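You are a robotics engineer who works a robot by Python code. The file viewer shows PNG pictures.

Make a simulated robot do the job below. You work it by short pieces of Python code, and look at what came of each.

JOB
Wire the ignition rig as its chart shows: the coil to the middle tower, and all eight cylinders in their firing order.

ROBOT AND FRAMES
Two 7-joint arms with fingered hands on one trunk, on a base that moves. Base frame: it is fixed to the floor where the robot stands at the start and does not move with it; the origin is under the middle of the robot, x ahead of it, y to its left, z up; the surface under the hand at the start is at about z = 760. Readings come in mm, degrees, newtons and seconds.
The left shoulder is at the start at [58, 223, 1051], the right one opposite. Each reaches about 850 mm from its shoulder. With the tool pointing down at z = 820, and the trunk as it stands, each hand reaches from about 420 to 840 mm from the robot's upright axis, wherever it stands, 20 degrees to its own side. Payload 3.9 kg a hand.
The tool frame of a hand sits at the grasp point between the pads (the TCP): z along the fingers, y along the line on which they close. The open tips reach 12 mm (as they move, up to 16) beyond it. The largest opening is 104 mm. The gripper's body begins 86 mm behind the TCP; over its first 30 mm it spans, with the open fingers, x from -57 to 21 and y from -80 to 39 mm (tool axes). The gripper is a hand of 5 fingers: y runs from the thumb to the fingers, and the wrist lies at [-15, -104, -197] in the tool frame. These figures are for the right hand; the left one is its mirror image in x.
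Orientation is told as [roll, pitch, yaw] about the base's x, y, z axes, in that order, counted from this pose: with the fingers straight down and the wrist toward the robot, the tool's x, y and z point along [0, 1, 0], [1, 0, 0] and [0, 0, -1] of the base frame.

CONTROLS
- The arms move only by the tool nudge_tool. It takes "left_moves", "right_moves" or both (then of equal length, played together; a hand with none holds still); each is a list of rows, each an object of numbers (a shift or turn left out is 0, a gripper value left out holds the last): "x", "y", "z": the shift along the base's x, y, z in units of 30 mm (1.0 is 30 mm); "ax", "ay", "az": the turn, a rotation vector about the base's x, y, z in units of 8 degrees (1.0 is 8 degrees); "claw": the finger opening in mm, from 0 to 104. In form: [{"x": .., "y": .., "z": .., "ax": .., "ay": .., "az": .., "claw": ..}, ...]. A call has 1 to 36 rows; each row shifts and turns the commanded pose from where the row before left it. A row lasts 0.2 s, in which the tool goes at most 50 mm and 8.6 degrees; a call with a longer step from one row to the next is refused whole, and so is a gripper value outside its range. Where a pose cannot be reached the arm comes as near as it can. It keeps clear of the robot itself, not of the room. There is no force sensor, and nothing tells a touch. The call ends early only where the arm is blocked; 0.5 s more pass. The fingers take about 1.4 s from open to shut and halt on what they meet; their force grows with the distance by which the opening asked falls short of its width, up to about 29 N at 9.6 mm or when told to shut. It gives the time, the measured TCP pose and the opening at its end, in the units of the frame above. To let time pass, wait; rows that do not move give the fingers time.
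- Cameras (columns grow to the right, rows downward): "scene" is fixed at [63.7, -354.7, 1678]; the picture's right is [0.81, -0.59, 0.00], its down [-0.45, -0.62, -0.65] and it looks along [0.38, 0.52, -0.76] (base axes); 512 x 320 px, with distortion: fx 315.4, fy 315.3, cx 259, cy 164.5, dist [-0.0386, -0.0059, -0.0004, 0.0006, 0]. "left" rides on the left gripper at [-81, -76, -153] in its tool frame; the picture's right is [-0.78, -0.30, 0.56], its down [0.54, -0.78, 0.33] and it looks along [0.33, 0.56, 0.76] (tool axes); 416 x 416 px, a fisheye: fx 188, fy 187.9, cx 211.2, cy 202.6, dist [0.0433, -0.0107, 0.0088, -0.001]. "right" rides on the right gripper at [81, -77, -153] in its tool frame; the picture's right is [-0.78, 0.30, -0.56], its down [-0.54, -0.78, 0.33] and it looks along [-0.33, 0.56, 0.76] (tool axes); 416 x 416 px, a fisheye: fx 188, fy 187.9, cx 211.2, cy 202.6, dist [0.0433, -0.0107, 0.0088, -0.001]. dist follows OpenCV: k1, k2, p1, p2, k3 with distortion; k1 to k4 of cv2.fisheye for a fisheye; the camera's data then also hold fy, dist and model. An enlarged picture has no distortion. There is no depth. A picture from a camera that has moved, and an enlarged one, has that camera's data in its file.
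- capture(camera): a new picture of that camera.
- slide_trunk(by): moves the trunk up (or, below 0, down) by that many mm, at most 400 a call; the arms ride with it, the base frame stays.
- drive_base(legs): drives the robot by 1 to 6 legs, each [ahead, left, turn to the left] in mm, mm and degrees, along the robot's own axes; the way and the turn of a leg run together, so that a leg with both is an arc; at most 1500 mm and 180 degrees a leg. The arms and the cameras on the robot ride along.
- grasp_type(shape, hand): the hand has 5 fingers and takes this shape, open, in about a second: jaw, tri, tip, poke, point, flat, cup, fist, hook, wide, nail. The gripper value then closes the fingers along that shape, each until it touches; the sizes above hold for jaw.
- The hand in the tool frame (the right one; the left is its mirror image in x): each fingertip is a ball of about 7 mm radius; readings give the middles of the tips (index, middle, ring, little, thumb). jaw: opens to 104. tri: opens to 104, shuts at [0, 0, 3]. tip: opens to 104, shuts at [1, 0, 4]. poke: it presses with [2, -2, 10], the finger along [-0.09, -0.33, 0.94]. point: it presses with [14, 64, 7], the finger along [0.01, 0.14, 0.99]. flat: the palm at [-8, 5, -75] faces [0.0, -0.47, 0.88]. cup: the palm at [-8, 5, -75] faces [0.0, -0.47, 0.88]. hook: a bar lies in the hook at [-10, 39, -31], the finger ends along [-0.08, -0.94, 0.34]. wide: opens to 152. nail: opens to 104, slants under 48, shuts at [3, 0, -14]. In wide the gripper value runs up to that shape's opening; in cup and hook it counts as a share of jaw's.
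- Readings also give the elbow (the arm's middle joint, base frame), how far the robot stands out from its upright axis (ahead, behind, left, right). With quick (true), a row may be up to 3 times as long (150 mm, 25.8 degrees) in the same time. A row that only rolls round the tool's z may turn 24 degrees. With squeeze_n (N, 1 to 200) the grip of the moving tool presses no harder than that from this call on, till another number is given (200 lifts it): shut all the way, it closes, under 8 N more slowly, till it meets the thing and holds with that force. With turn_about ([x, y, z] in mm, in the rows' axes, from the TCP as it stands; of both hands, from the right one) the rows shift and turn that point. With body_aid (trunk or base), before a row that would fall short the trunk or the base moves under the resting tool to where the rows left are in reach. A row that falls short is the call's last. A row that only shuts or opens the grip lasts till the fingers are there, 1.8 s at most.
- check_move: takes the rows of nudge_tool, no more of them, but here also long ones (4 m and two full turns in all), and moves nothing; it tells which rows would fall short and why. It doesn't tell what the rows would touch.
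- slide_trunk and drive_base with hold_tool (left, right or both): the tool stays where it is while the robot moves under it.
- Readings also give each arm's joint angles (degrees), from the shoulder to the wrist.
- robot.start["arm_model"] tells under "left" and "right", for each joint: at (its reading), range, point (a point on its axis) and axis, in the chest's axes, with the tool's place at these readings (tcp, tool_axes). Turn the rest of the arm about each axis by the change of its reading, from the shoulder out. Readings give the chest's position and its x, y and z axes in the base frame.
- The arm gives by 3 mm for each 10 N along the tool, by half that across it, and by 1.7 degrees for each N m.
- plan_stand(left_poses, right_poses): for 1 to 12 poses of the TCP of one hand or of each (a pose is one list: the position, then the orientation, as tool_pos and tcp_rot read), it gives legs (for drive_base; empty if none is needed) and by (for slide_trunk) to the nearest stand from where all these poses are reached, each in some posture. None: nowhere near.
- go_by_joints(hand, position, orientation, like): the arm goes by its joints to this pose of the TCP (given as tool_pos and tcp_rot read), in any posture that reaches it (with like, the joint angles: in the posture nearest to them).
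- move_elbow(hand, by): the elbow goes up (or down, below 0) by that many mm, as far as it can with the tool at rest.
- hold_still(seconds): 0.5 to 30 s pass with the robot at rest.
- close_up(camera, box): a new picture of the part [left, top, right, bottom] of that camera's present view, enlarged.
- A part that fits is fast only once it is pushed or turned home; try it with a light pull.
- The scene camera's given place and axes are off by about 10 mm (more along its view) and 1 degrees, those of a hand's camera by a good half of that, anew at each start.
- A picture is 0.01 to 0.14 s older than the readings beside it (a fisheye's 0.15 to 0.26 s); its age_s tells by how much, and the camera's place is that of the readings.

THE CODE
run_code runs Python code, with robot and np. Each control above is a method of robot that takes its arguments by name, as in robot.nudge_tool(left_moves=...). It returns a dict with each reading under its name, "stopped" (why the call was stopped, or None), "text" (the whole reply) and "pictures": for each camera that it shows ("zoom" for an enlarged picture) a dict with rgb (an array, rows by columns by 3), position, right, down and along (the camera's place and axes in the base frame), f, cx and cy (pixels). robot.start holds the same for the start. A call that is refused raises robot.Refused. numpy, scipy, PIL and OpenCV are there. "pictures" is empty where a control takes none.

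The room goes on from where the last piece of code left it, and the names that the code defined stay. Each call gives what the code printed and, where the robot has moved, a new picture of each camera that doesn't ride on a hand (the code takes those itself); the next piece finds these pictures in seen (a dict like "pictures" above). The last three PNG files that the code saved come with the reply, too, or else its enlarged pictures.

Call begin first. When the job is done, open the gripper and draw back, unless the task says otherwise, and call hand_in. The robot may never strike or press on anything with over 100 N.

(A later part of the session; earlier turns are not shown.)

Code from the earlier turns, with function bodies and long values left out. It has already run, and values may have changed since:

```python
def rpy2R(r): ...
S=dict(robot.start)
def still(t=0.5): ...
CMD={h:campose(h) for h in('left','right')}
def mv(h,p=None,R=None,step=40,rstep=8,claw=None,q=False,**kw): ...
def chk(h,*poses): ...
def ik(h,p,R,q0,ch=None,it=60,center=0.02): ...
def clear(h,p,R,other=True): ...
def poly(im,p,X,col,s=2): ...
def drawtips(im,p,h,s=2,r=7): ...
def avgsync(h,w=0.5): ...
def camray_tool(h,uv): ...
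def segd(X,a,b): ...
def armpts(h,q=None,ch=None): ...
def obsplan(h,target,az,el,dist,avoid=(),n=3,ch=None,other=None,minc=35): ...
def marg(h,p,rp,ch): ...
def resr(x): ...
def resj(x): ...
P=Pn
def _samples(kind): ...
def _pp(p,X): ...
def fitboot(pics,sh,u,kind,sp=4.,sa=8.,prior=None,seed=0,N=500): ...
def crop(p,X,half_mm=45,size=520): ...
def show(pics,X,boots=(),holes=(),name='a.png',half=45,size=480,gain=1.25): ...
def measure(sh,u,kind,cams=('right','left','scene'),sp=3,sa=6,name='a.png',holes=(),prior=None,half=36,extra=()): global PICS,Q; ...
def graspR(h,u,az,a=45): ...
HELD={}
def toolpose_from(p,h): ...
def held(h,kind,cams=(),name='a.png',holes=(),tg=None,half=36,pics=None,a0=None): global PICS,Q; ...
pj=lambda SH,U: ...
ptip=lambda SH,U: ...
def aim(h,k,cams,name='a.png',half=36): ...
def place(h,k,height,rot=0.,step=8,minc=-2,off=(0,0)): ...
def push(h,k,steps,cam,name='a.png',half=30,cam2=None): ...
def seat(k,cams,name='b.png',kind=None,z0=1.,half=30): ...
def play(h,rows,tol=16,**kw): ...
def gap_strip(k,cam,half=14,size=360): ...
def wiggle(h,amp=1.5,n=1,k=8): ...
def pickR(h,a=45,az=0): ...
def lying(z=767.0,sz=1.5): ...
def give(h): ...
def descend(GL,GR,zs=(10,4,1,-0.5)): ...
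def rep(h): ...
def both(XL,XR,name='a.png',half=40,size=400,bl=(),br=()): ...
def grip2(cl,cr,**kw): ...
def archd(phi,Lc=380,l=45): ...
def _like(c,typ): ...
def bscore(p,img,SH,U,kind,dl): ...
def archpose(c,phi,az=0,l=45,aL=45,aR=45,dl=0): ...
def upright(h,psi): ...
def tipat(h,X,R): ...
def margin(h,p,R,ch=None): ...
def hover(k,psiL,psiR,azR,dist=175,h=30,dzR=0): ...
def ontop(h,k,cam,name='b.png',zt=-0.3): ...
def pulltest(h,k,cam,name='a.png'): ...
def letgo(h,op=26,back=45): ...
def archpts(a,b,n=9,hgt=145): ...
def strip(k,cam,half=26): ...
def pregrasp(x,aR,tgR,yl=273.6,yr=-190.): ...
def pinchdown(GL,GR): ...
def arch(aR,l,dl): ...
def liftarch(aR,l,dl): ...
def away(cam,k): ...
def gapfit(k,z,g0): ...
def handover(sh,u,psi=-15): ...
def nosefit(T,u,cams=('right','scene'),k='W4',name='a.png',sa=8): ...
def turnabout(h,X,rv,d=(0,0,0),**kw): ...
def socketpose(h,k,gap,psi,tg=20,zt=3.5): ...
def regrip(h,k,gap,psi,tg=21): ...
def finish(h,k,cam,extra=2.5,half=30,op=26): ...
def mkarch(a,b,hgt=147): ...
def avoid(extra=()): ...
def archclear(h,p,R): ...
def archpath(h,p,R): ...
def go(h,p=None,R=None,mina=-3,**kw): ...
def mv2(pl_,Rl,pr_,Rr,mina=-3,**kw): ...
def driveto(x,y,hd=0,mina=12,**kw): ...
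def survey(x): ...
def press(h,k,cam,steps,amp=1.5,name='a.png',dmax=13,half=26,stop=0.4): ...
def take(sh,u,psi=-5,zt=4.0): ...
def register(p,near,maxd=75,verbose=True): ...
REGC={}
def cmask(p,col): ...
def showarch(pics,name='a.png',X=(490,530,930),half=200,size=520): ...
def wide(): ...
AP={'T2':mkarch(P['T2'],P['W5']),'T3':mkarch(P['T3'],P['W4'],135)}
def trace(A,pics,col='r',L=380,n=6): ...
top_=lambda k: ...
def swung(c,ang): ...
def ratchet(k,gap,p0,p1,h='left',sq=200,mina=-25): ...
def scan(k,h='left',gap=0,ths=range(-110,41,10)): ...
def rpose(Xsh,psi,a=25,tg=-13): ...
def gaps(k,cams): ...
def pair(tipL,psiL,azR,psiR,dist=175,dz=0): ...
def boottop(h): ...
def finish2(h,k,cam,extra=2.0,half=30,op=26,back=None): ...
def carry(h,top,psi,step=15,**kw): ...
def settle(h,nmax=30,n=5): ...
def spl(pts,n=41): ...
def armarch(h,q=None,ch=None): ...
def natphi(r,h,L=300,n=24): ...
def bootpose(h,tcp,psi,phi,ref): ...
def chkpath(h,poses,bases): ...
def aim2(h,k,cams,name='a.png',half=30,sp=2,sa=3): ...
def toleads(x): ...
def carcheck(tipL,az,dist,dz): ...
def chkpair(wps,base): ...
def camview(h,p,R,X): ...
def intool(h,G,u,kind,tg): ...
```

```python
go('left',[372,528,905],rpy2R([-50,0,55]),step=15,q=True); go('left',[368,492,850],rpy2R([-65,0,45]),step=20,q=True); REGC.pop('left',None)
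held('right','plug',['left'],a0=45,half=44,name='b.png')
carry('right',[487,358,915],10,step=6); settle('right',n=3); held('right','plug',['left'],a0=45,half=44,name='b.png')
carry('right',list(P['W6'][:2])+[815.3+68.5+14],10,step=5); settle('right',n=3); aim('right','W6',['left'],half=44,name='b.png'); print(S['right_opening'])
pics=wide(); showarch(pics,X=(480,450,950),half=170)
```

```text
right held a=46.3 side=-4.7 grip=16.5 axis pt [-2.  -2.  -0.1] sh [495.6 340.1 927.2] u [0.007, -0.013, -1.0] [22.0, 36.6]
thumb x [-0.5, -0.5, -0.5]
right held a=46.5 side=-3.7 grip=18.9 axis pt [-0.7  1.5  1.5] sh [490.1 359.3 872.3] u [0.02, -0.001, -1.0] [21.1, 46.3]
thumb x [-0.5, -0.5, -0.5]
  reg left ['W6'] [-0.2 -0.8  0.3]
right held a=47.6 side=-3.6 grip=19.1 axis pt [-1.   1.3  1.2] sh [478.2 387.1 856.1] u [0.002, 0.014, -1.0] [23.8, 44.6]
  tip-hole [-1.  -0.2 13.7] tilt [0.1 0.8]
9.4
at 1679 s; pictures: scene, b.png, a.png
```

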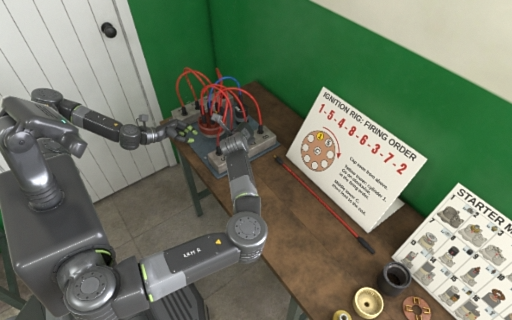

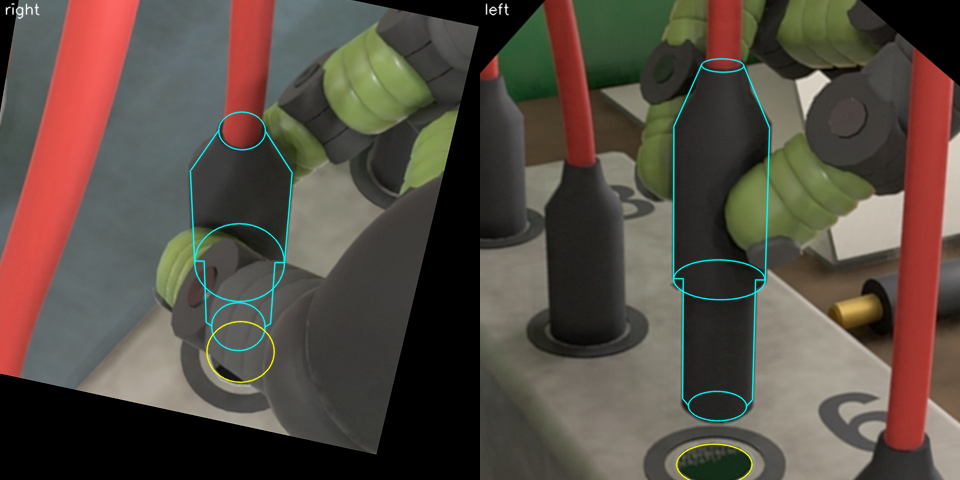

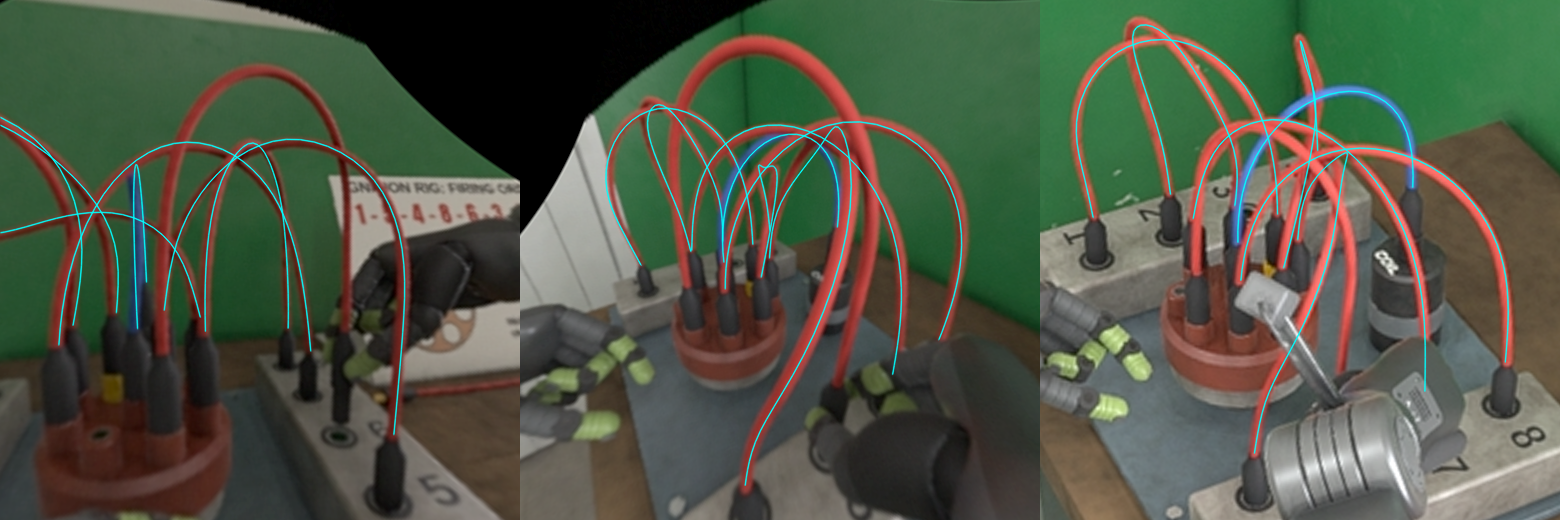

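```python
place('right','W6',4,rot=0.0,step=4); settle('right',n=3); aim('right','W6',['left'],half=40)
```

```text
thumb x [-0.5, -0.5, -0.5]
  reg left ['W6'] [-0.1 -0.7  0.3]
right held a=48.4 side=-4.3 grip=18.4 axis pt [-0.7  2.2  1.6] sh [481.2 386.7 846.2] u [-0.012, 0.024, -1.0] [20.9, 40.5]
  tip-hole [ 1.6 -0.3  3.8] tilt [-0.7  1.4]
at 1681 s; pictures: scene, a.png
```

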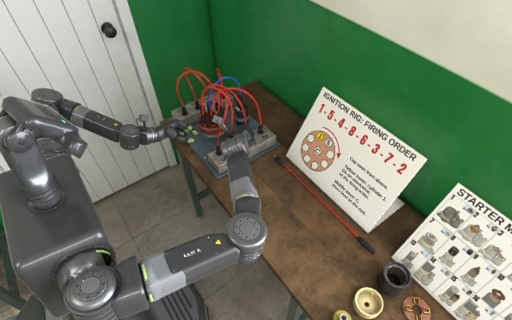

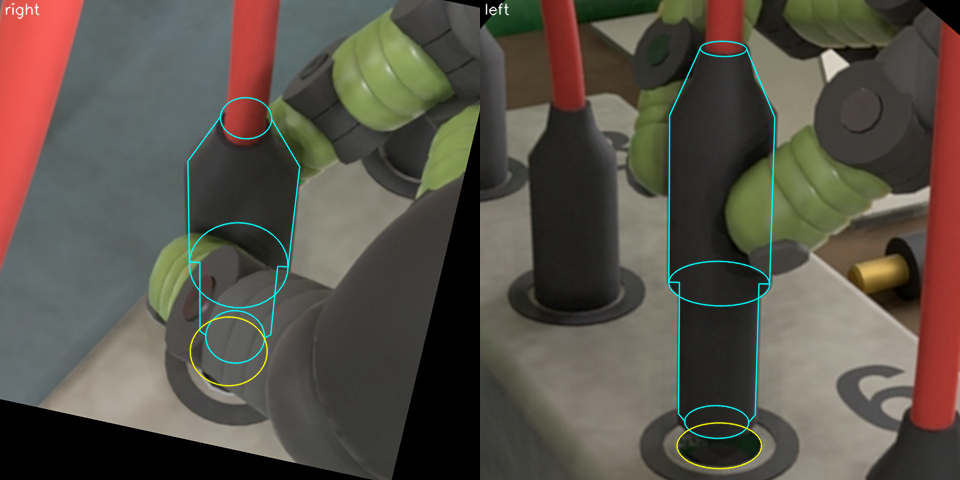

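```python
mv('right',CMD['right'][0]+[-0.9,0,0],step=3,q=True); press('right','W6','left',[0,4,4,4],amp=0,stop=-9,half=36)
```

```text
cmd tip 3.8 give [ 0.7 -1.3  0.2] gap 30.7 tilt [0.3 1. ] 26.2 open 9.4
  cmd tip -0.2 give [-0.6 -1.3  0.2] gap 27.3 tilt [0.6 1.4] 25.5 open 9.4
  cmd tip -4.2 give [ 1.2 -1.4  3.1] gap 26.8 tilt [1.8 2.2] 14.7 open 8.8
  cmd tip -8.2 give [ 1.5 -2.5  5.5] gap 27.3 tilt [1.5 2.3] 16.4 open 8.4
  stands on the rim
at 1687 s; pictures: scene, a.png
```

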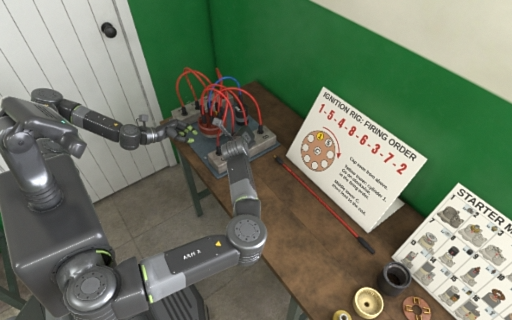

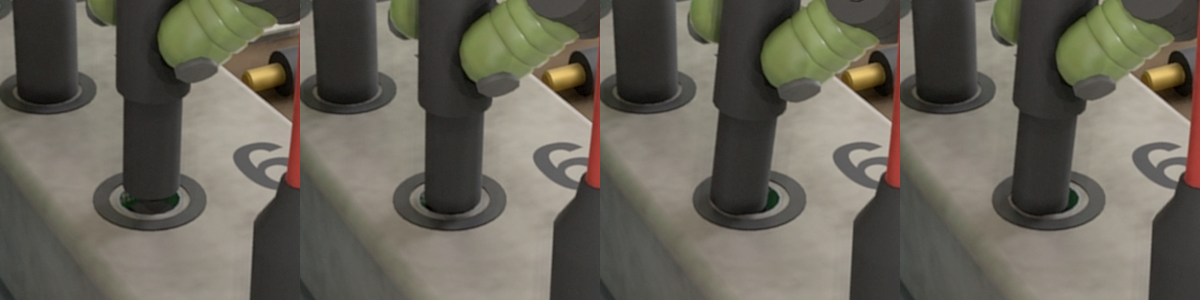

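```python
mv('right',CMD['right'][0]+[0,0,5.5],step=3,q=True,tol=24); still(0.5); print(give('right'))
off=ontop('right','W6','left','b.png')
mv('right',CMD['right'][0]+[0,0,6],step=3,q=True,tol=24); settle('right',n=3); aim('right','W6',['left'],half=40)
```

```text
[ 0.9 -1.2  1.2]
on top: offset [-0.8  3.1 -0.3] tilt [-0.   4.7] [39.8]
thumb x [-0.3, -0.3, -0.3]
  reg left ['W6'] [-0.1 -0.6  0.4]
right held a=50.0 side=-2.8 grip=18.2 axis pt [-0.8  1.4  1.4] sh [478.1 387.4 846.6] u [0.01, 0.06, -0.998] [22.6, 39.9]
  tip-hole [-0.9  1.4  4.2] tilt [0.6 3.4]
at 1691 s; pictures: scene, b.png, a.png
```

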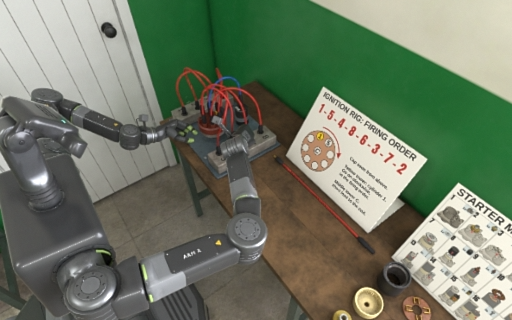

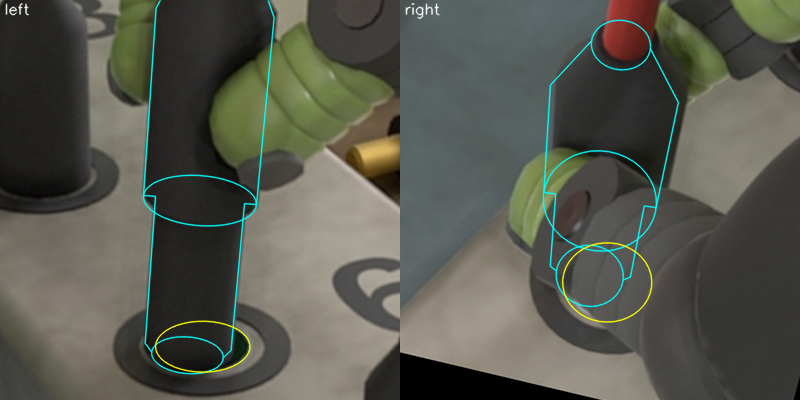

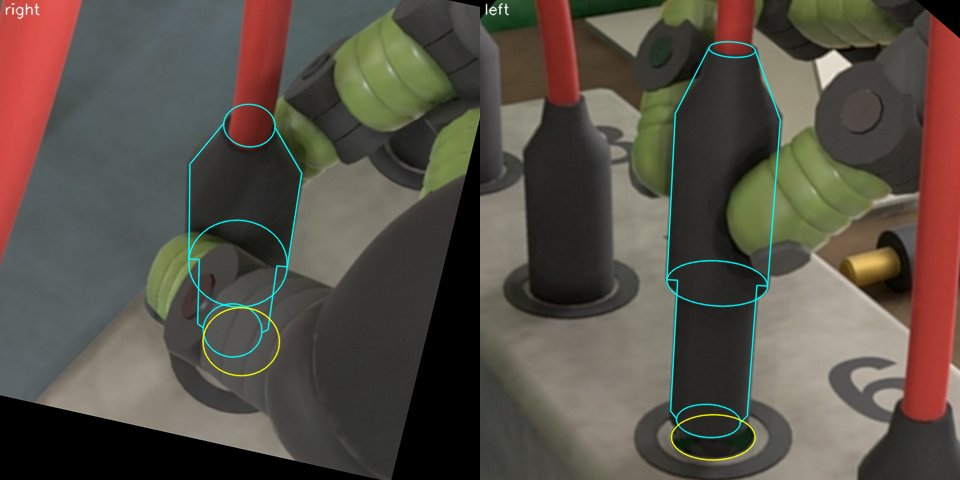

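```python
place('right','W6',3,rot=0.6,step=3,off=(0.4,-0.6)); press('right','W6','left',[0,4,3,3],amp=0,stop=-9,half=36)
```

```text
cmd tip 3.0 give [-0.6 -1.3  0.8] gap 31.1 tilt [0.5 1.6] 25.2 open 9.4
  cmd tip -1.0 give [-0.8 -1.5  0.8] gap 26.2 tilt [0.3 1.2] 23.8 open 9.4
  cmd tip -4.0 give [ 0.3 -1.  -0.6] gap 22.6 tilt [0.8 1.8] 24.6 open 9.5
  cmd tip -7.0 give [-0.1 -1.3 -0.3] gap 19.2 tilt [0.7 1.2] 24.5 open 9.3
at 1696 s; pictures: scene, a.png
```

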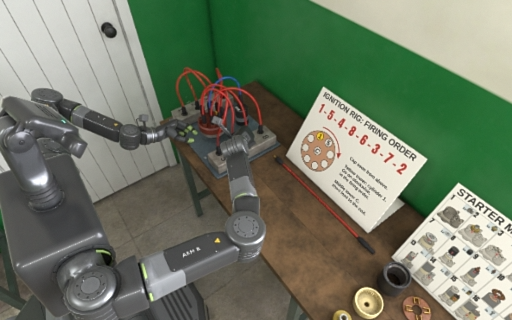

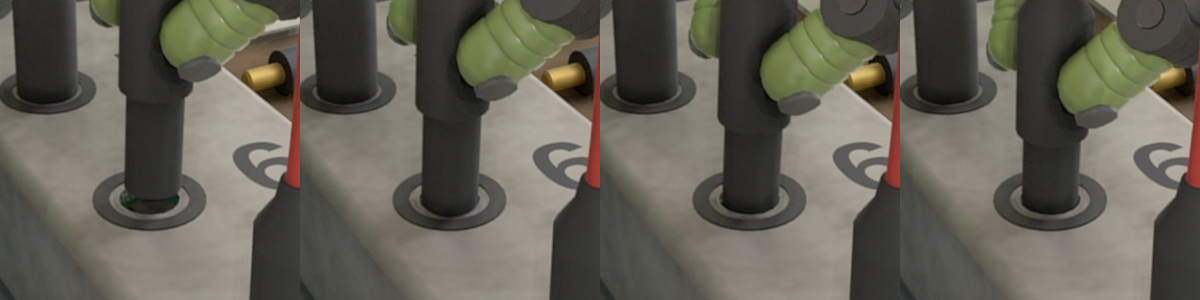

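```python
mv('right',CMD['right'][0]+[0.3,0.8,0],step=3,q=True); press('right','W6','left',[8,6,5,4,3,3],amp=1.2,stop=0.5,half=30,dmax=11)
```

```text
cmd tip -15.0 give [ 0.8 -1.6  2.2] gap 14.4 tilt [0.  0.1] 24.8 open 7.8
  cmd tip -21.0 give [-0.  -1.   3.4] gap 10.4 tilt [ 0.1 -0.4] 26.4 open 7.9
  cmd tip -26.0 give [-0.1 -0.3  6.7] gap 9.5 tilt [ 0.3 -1. ] 25.3 open 7.9
  cmd tip -30.0 give [-0.8 -0.6  8.5] gap 7.0 tilt [-0.1 -1. ] 24.9 open 8.3
  cmd tip -33.0 give [ 0.5 -1.   7.6] gap 3.1 tilt [ 0.4 -0.6] 24.2 open 8.9
  cmd tip -36.0 give [ 0.2 -1.4  7.7] gap -0.1 tilt [0.6 0.2] 23.2 open 9.5
at 1716 s; pictures: scene, a.png
```

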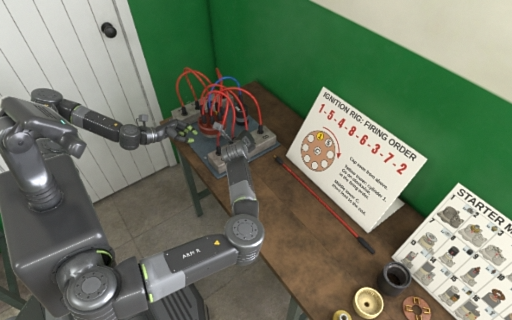

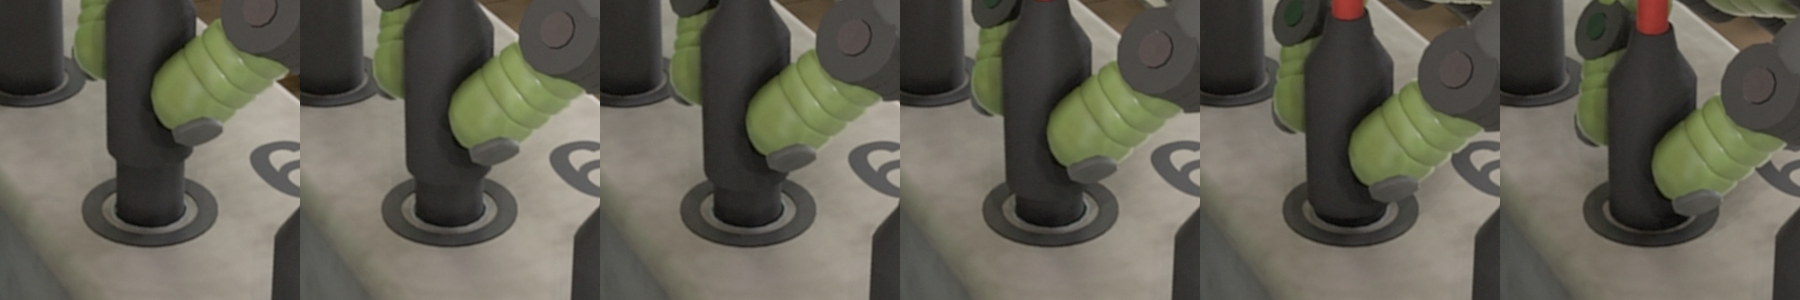

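```python
finish2('right','W6','left',extra=2.0,op=32,back=[8,-45,22])
gaps('W6',['left'])
go('right',[510,260,920],step=25,q=True); still(0.5)
pics=wide()
AP['T5']=trace(mkarch(P['T5'],P['W6'],hgt=160),pics); print(np.round(AP['T5'][::5]).tolist()); showarch(pics,X=(480,490,950),half=170,name='b.png')
scan('T6',ths=range(-45,-4,5))
```

```text
cmd tip -38.0 give [ 0.1 -0.5  8.3] gap -0.5 tilt [ 0.6 -0.6] 23.1 open 9.5
  cmd tip -29.2 give [-1.4 -0.1  1.9] gap -0.7 tilt [ 1.8 -0.9] 23.7 open 8.8
  cmd tip -25.7 give [-0.5  0.5 -1.6] gap -0.6 tilt [ 1.4 -0.6] 23.7 open 8.7
  cmd tip -28.2 give [0.  0.3 1. ] gap -0.6 tilt [ 1.2 -0.7] 23.4 open 8.7
right open 32.4 [[-0.5, 24.2, 4.6], [-9.4, -3.8, -47.1], [-1.4, -24.0, 2.6]]
W6 left [-0.3 -0.3 -0.5] 29.9
[[432.0, 512.0, 912.0], [438.0, 506.0, 959.0], [447.0, 491.0, 1002.0], [457.0, 459.0, 1032.0], [457.0, 417.0, 1024.0], [470.0, 389.0, 991.0], [490.0, 384.0, 952.0], [483.0, 387.0, 905.0], [479.0, 388.0, 857.0]]
T6 left -45 [(16, 'index', 'T7'), (5, 'index', 'T7')] (0, 'index', 'bootT7') (9, 'index', 'cap')
T6 left -40 [(16, 'index', 'T7'), (5, 'index', 'T7')] (0, 'index', 'bootT7') (9, 'index', 'cap')
T6 left -35 [(16, 'index', 'T7'), (6, 'index', 'T7')] (0, 'index', 'bootT7') (9, 'index', 'cap')
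T6 left -30 [(17, 'index', 'T7'), (7, 'index', 'T7')] (1, 'index', 'bootT7') (9, 'index', 'cap')
T6 left -25 [(17, 'index', 'T7'), (7, 'index', 'T7')] (2, 'index', 'bootT7') (9, 'index', 'cap')
T6 left -20 [(18, 'index', 'T7'), (8, 'thumb', 'T5')] (2, 'index', 'bootT7') (9, 'index', 'cap')
T6 left -15 [(17, 'thumb', 'T5'), (7, 'thumb', 'T5')] (1, 'thumb', 'bootT5') (9, 'index', 'cap')
T6 left -10 [(17, 'thumb', 'T5'), (7, 'thumb', 'T5')] (0, 'thumb', 'bootT5') (9, 'index', 'cap')
T6 left -5 [(16, 'thumb', 'T5'), (6, 'thumb', 'T5')] (0, 'thumb', 'bootT5') (9, 'index', 'cap')
at 1726 s; pictures: scene, a.png, b.png
```

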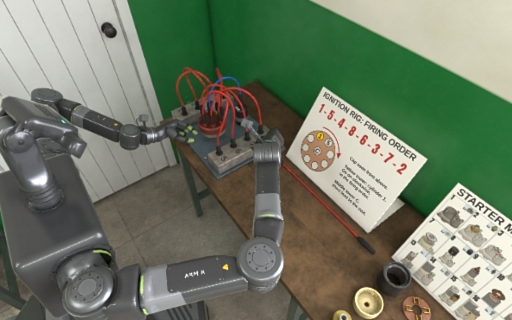

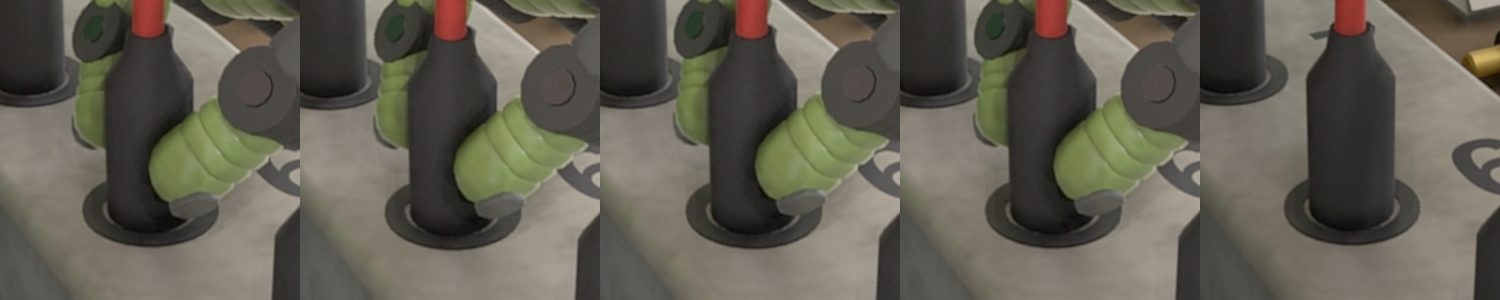

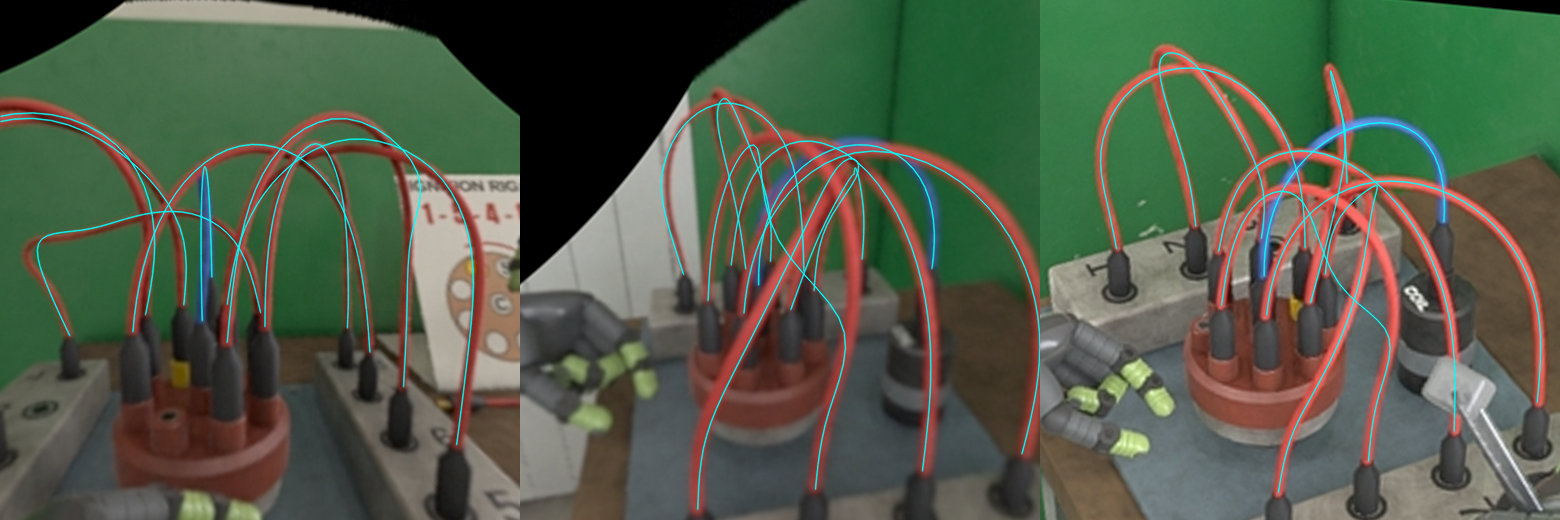

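```python
AP['T5']=spl([[432,512,912],[438,506,959],[448,491,1002],[465,460,1032],[482,420,1026],[490,392,992],[490,383,950],[483,386,903],[479,388,857]])
go('left',[350,535,950],rpy2R([-50,0,35]),step=25,q=True); go('left',[355,535,1100],rpy2R([-30,0,20]),step=30,q=True)
go('right',[490,150,1000],rpy2R([35,0,0]),step=35,q=True)
toleads(604)
for p,R in ((np.array([619,300,935.]),rpy2R([5,5,10])),(np.array([600,259,853.]),pickR('left',30)),(np.array([594,254,770.]),pickR('left'))):
    q,e,m,pts=ik('left',p,R,S['left_joint angles'],None,it=50); print(round(e),round(m),armarch('left',q,None),pts[3].round())
GL,GR=pregrasp(604,45,20); print(GL,GR,armarch('left'),clear('left',*CMD['left'])[:2],clear('right',*CMD['right'])[:2])
```

```text
base [-18.6, 26.3, 0.3] [ 468.   322.3 1125.1] [ 472.6 -222.  1100.8]
0 31 (65, 'T2') [ 291.  452. 1075.]
0 27 (54, 'T2') [ 316.  417. 1049.]
0 21 (45, 'T2') [333. 373. 996.]
[601.6 273.  768. ] [0.004, 1.0, 0.004] [35.2]
[ 599.  -189.9  768.1] [-0.009, -1.0, 0.015] [36.8]
[597.5 254.  768.3] [ 595.6 -169.9  767.8] (41, 'T2') [(24, 'indexK', 'chart'), (27, 'index', 'table')] [(27, 'index', 'table'), (27, 'indexK', 'chart')]
at 1745 s; pictures: scene, a.png
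```

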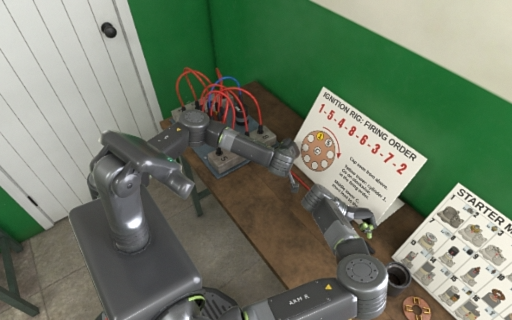

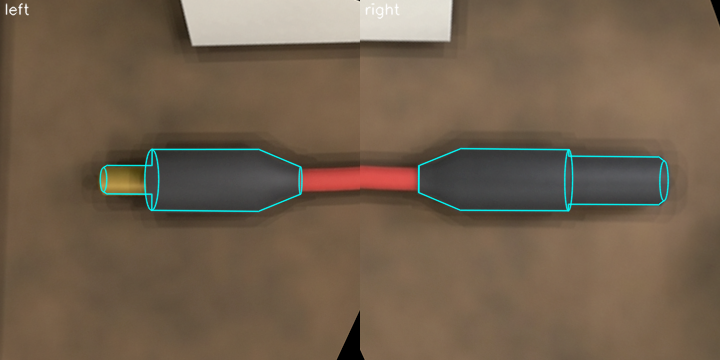

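```python
GL=GL+[1.5,-2,0]; GR=GR+[1.5,0,0.5]
descend(GL,GR,(12,6,2.5,-1.2)); both(GL,GR,name='c.png',size=360)
a=intool('left',GL+[2,0,0],[0,1,0],'pin',21); print(clear('left',*CMD['left'])[:2],clear('right',*CMD['right'])[:2])
```

```text
12 [0.1 0.5 1. ] [ 0.1 -1.1  0.6] [0.1, 18.3, 4.0] [0.9, 19.0, 4.2]
6 [-0.6 -0.3  0.1] [ 0.6 -1.7  0.4] [0.1, 18.3, 4.0] [0.9, 19.0, 4.2]
2.5 [-0.4  0.1 -0.3] [-0.1 -0.7  0.4] [0.1, 18.3, 4.0] [0.9, 19.0, 4.2]
-1.2 [-0.8 -0.3  1.2] [ 0.3 -2.   0.3] [0.6, 18.4, 4.2] [0.9, 19.0, 4.2]
left grip at 18.7 axis pt [-0.2  2.1  3. ] [22.5]
[(-1, 'index', 'table'), (11, 'indexK', 'chart')] [(-1, 'index', 'table'), (13, 'indexK', 'chart')]
at 1750 s; pictures: scene, c.png
```

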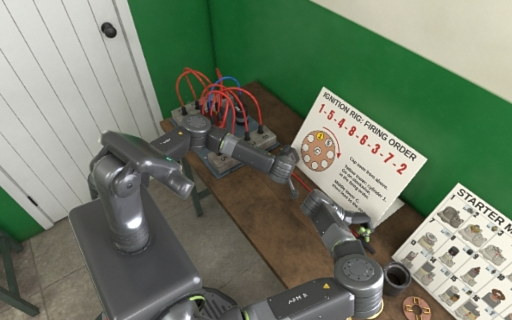

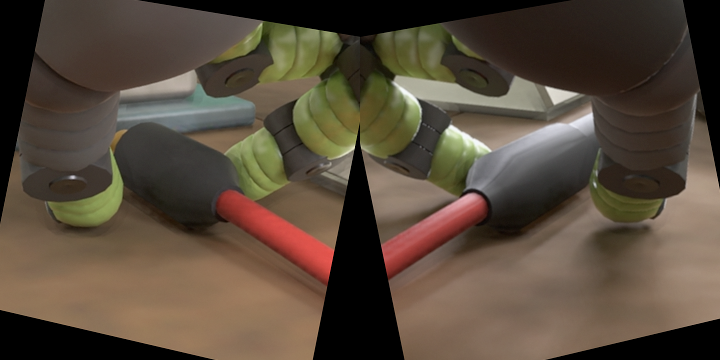

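```python
mv2(CMD['left'][0]+[0,-1,0],None,CMD['right'][0]+[0,1.5,0],None,step=3,minc=-8)
liftarch(45,45,0)
W=[([335,400,985],20,-92,0,178,0),([345,530,945],55,-98,-5,178,5),([385,555,915],66,-108,-8,178,10),(P['T6']+[-10,4,32],67.5,-117,-10,176,10),(P['T6']+[-3,1,14],67.5,-118,-10,176,15)]
for b in((-140,250),(-170,230)): print(b); chkpair(W,b)
```

```text
open 10.4 10.5
left held a=44.8 side=-0.9 grip=23.1 axis pt [-1.5  1.7  3.6] sh [420.4 158.3 978.1] u [-0.019, 0.036, -0.999] [20.4, 38.1]
right held a=46.5 side=-2.8 grip=19.7 axis pt [-1.5 -2.1  0.5] sh [418.1 -27.7 980.6] u [-0.05, -0.009, -0.999] [22.1, 42.5]
10.9 12.8
(-140, 250)
([335, 400, 985], 20, -92, 0, 178, 0) 
     ([332.0, 403.0, 1024.0], (98, 'indexK', 'T5'), 0, 10, (256, 'T1')) 
     ([331.0, 223.0, 1020.0], (172, 'index', 'T2'), 0, 18, (363, 'T2')) cable None
([345, 530, 945], 55, -98, -5, 178, 5) 
     ([341.0, 531.0, 984.0], (80, 'index', 'T5'), 0, 4, (258, 'T1')) 
     ([322.0, 354.0, 985.0], (92, 'index', 'T2'), 0, 23, (275, 'T2')) cable (86, 'T5')
([385, 555, 915], 66, -108, -8, 178, 10) 
     ([381.0, 555.0, 954.0], (50, 'indexK', 'T1'), 0, 11, (213, 'T5')) 
     ([332.0, 386.0, 960.0], (73, 'index', 'T2'), 0, 26, (245, 'T2')) cable (58, 'T5')
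(array([422.5, 547.9, 902.5]), 67.5, -117, -10, 176, 10) 
     ([419.0, 548.0, 941.0], (19, 'thumb', 'T5'), 0, 18, (172, 'T5')) 
     ([345.0, 391.0, 948.0], (57, 'indexK', 'T2'), 0, 25, (229, 'T2')) cable (32, 'T5')
(array([429.5, 544.9, 884.5]), 67.5, -118, -10, 176, 15) 
     ([426.0, 545.0, 923.0], (10, 'thumb', 'T5'), 0, 19, (160, 'T5')) 
     ([349.0, 390.0, 935.0], (49, 'indexK', 'T2'), 0, 23, (221, 'T2')) cable (27, 'T5')
(-170, 230)
([335, 400, 985], 20, -92, 0, 178, 0) 
     ([332.0, 403.0, 1024.0], (98, 'indexK', 'T5'), 0, 16, (257, 'T5')) 
     ([331.0, 223.0, 1020.0], (172, 'index', 'T2'), 0, 24, (363, 'T2')) cable None
([345, 530, 945], 55, -98, -5, 178, 5) 
     ([341.0, 531.0, 984.0], (80, 'index', 'T5'), 0, 10, (258, 'T1')) 
     ([322.0, 354.0, 985.0], (92, 'index', 'T2'), 0, 31, (275, 'T2')) cable (86, 'T5')
([385, 555, 915], 66, -108, -8, 178, 10) 
     ([381.0, 555.0, 954.0], (50, 'indexK', 'T1'), 0, 18, (213, 'T5')) 
     ([332.0, 386.0, 960.0], (73, 'index', 'T2'), 0, 27, (245, 'T2')) cable (58, 'T5')
(array([422.5, 547.9, 902.5]), 67.5, -117, -10, 176, 10) 
     ([419.0, 548.0, 941.0], (19, 'thumb', 'T5'), 0, 25, (172, 'T5')) 
     ([345.0, 391.0, 948.0], (57, 'indexK', 'T2'), 0, 26, (229, 'T2')) cable (32, 'T5')
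(array([429.5, 544.9, 884.5]), 67.5, -118, -10, 176, 15) 
     ([426.0, 545.0, 923.0], (10, 'thumb', 'T5'), 0, 26, (160, 'T5')) 
     ([349.0, 390.0, 935.0], (49, 'indexK', 'T2'), 0, 24, (221, 'T2')) cable (27, 'T5')
at 1761 s; pictures: scene, a.png
```

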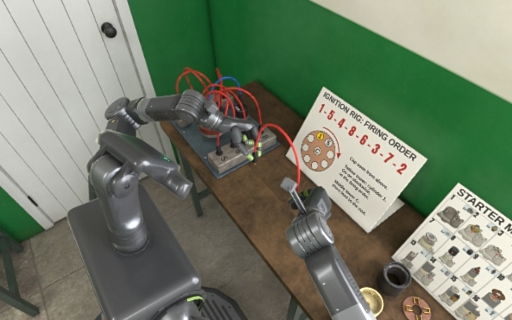

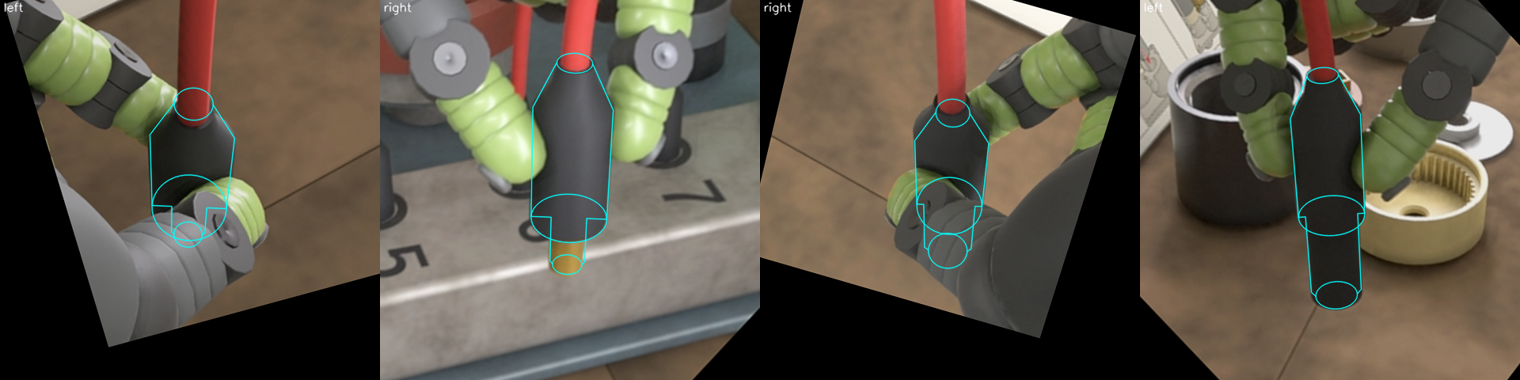

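```python
mv2(CMD['left'][0]+[45,0,20],None,CMD['right'][0]+[45,0,20],None,step=20)
driveto(-168,28); driveto(-168,235)
for w in W[:3]: mv2(*pair(*w),step=16,rstep=5)
settle('left',n=3); print(S['left_opening'],S['right_opening'])
held('left','pin',['right','scene'],a0=45,half=40,name='b.png')
mv2(*pair(*W[3]),step=10,rstep=4,minc=8)
REGC.clear(); settle('left',n=3); aim('left','T6',['right','scene'],half=42); print(S['left_opening'],S['right_opening'])
pics=wide(); showarch(pics,X=(410,490,980),half=190,name='c.png')
```

```text
base [-166.3, 25.0, 0.0] [ 315.8  158.7 1023.4] [ 311.6  -30.  1021.4]
base [-168.3, 227.3, -0.2] [ 314.7  359.7 1022.8] [ 309.9  170.8 1021.8]
thumb x [0.1, 0.1, 0.1]
10.7 12.0
left held a=46.2 side=-1.4 grip=22.4 axis pt [-0.1 -1.6  2.1] sh [382.  552.1 932.5] u [0.021, -0.017, -1.0] [12.6, 18.7, 24.2]
thumb x [0.1, 0.1, 0.1]
  reg right ['T6'] [-0.1  0.8  0.5]
left held a=45.6 side=-0.4 grip=21.1 axis pt [-0.3 -0.9  2.3] sh [422.2 547.2 917.2] u [-0.005, 0.02, -1.0] [14.8, 27.1, 15.1]
  tip-hole [-10.3   3.6  32.7] tilt [-0.3  1.1]
10.7 11.9
at 1778 s; pictures: scene, b.png, a.png, c.png
```

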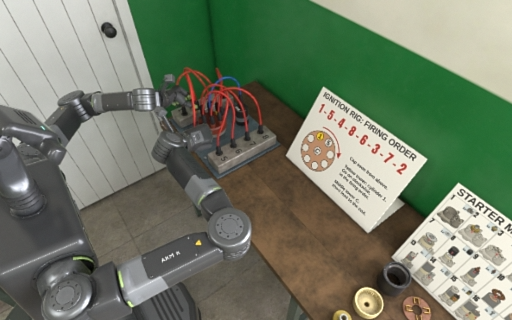

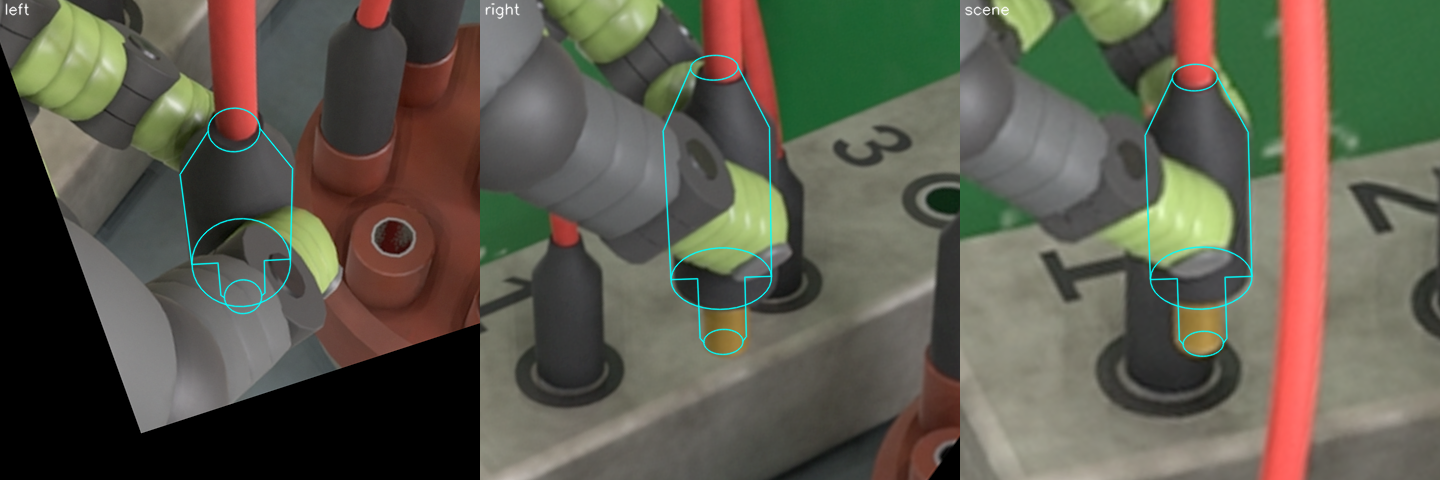

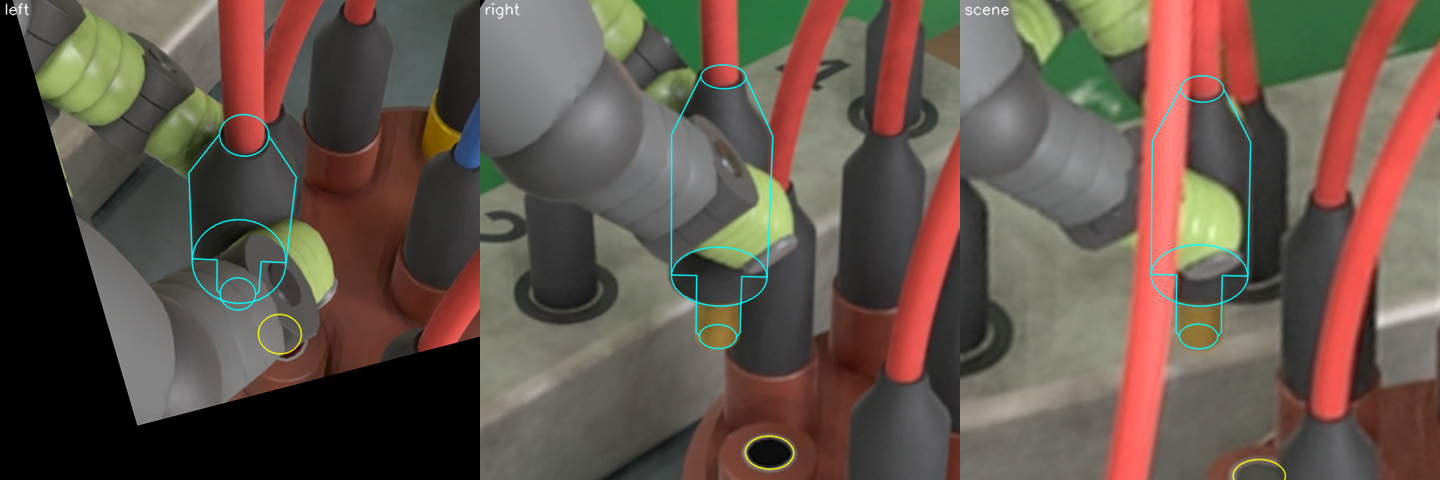

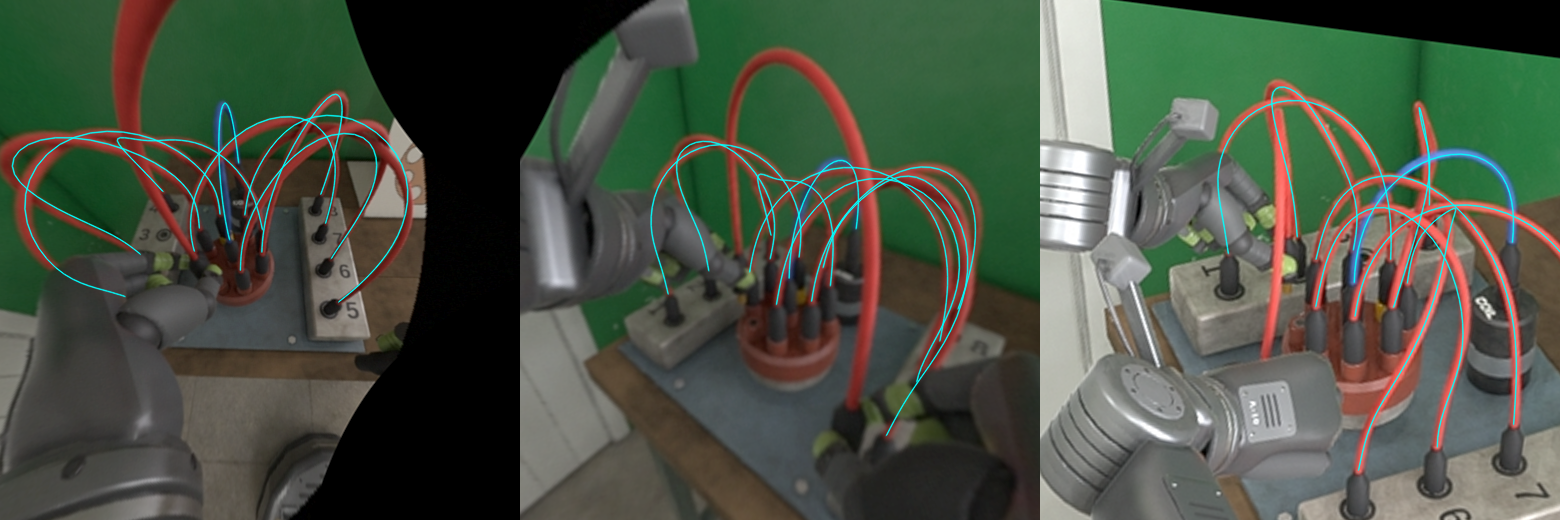

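```python
mv2(*pair(P['T6']+[-2,1,12],67.5,-118,-10,176,15),step=6,rstep=3,minc=5,mina=-4); settle('left',n=3); aim('left','T6',['right','scene'],half=30,name='b.png')
place('left','T6',4,rot=0.3,step=3); settle('left',n=3); aim('left','T6',['right','scene'],half=26,name='b.png'); aim2('left','T6',['right','scene'],half=22); print(archclear('left',*CMD['left'])[:3])
```

```text
thumb x [0.1, 0.1, 0.1]
  reg right ['T6'] [-0.7  0.6 -0. ]
left held a=45.1 side=-2.0 grip=22.1 axis pt [-0.3 -0.9  2.3] sh [431.2 544.3 897.3] u [-0.016, -0.023, -1.0] [20.1, 26.0, 15.2]
  tip-hole [-1.5  0.1 12.8] tilt [-0.9 -1.3]
thumb x [0.1, 0.1, 0.1]
  reg right ['T6'] [-0.8  0.4 -0.3]
left held a=45.4 side=-1.6 grip=22.9 axis pt [-0.7 -0.3  2.7] sh [432.9 545.3 887.6] u [-0.005, -0.01, -1.0] [19.7, 26.8, 24.3]
  tip-hole [0.3 1.3 3.1] tilt [-0.3 -0.6]
  tip-hole [-0.1  0.8  2.9] tilt [-0.8 -1.3] [28.7, 22.4] open 11.4
[(4, 'index', 'bootT7'), (6, 'index', 'T7'), (7, 'thumb', 'bootT5')]
at 1784 s; pictures: scene, b.png, a.png
```

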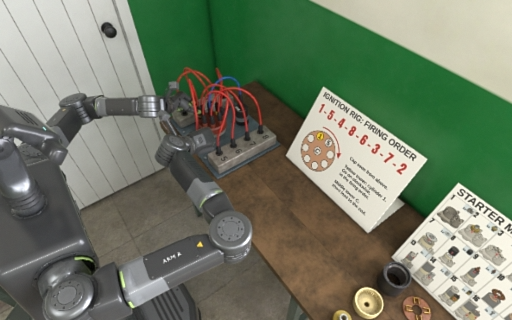

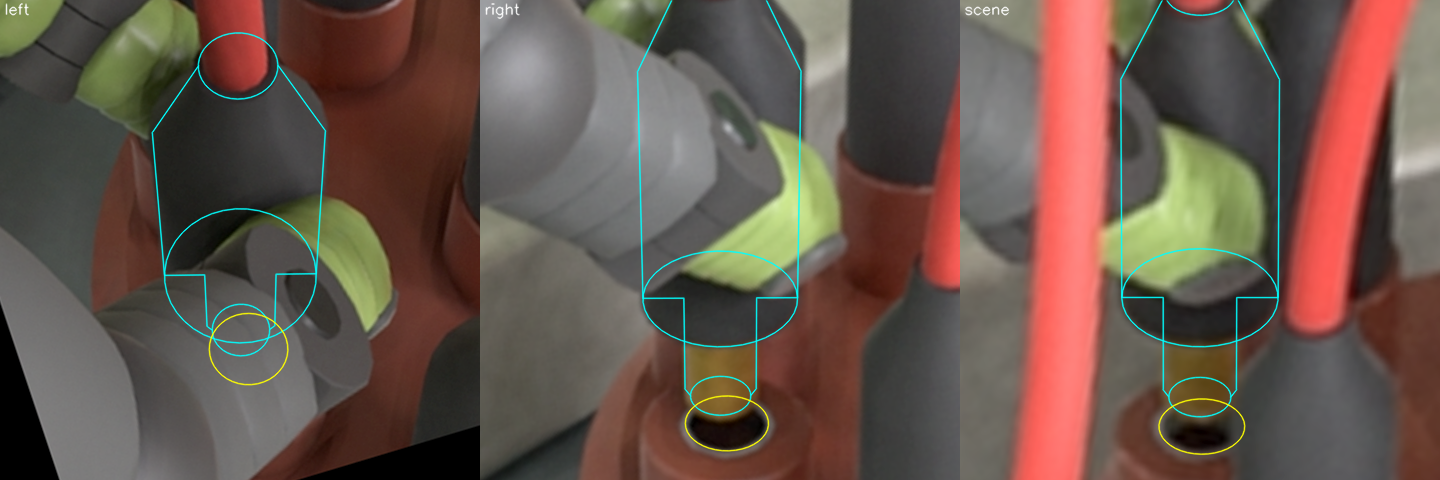

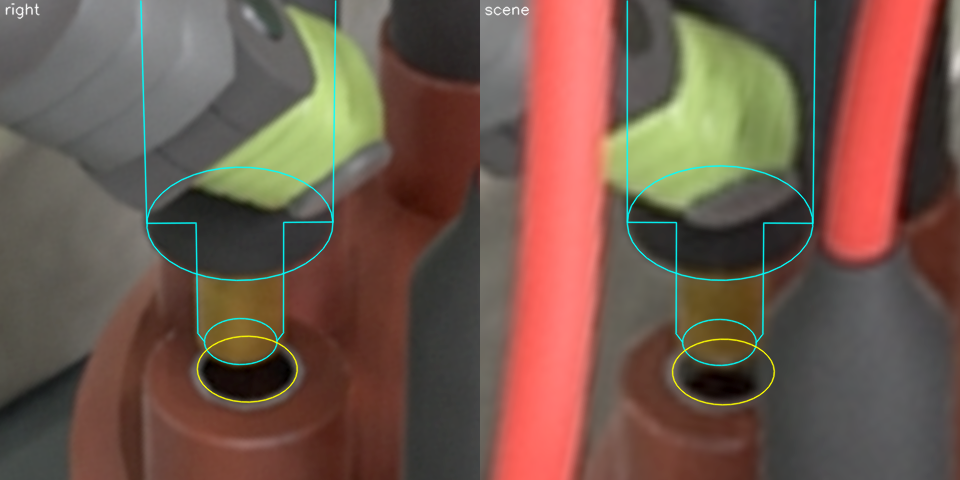

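```python
mv('left',CMD['left'][0]+[0.4,-0.3,0],step=3,q=True); press('left','T6','right',[3,3,3],amp=0,stop=-9)
```

```text
cmd tip -0.1 give [ 0.5 -0.8  2.4] gap 17.4 tilt [1.  0.4] 23.3 open 11.4
  cmd tip -3.1 give [-0.2 -0.1  2.7] gap 14.2 tilt [ 0.2 -0.6] 22.7 open 10.5
  cmd tip -6.1 give [-0.1 -0.2  2.1] gap 11.6 tilt [-0.6 -2.1] 21.3 open 9.7
at 1788 s; pictures: scene, a.png
```

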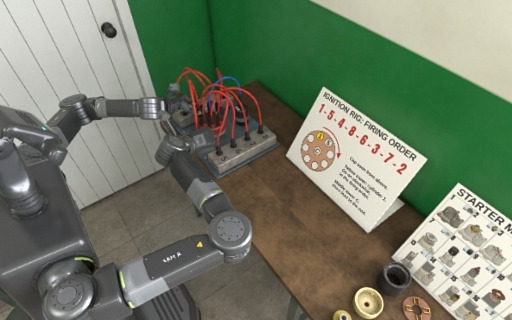

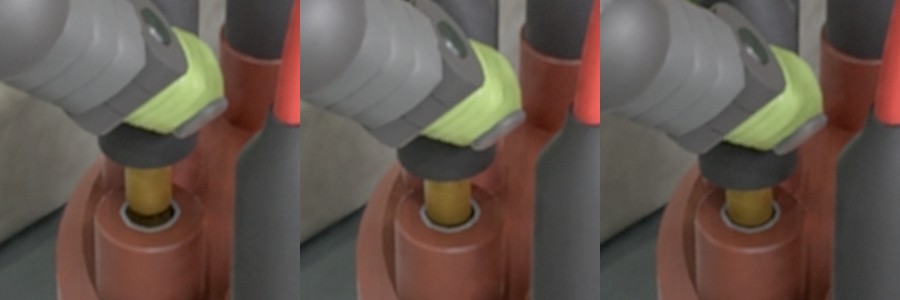

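```python
press('left','T6','right',[4,4,4,4,3,3],amp=1.0,stop=0.7,dmax=11.5)
```

```text
cmd tip -10.1 give [0.2 0.2 4.6] gap 10.0 tilt [-1.1 -1.8] 22.5 open 9.7
  cmd tip -14.1 give [-0.3 -1.1  5.1] gap 6.3 tilt [-1.1 -0.9] 20.6 open 9.7
  cmd tip -18.1 give [ 0.4 -0.8  8.2] gap 6.1 tilt [-1.5 -0.2] 20.3 open 10.2
  cmd tip -22.1 give [ 0.1 -1.1 10.3] gap 5.0 tilt [-0.9  0.2] 19.4 open 10.3
  cmd tip -25.1 give [-0.  -1.3  9.2] gap 0.9 tilt [-0.9  0.3] 20.8 open 10.2
  cmd tip -28.1 give [ 0.1 -0.7 11.5] gap 0.8 tilt [-0.6  0.5] 20.1 open 10.2
at 1806 s; pictures: scene, a.png
```

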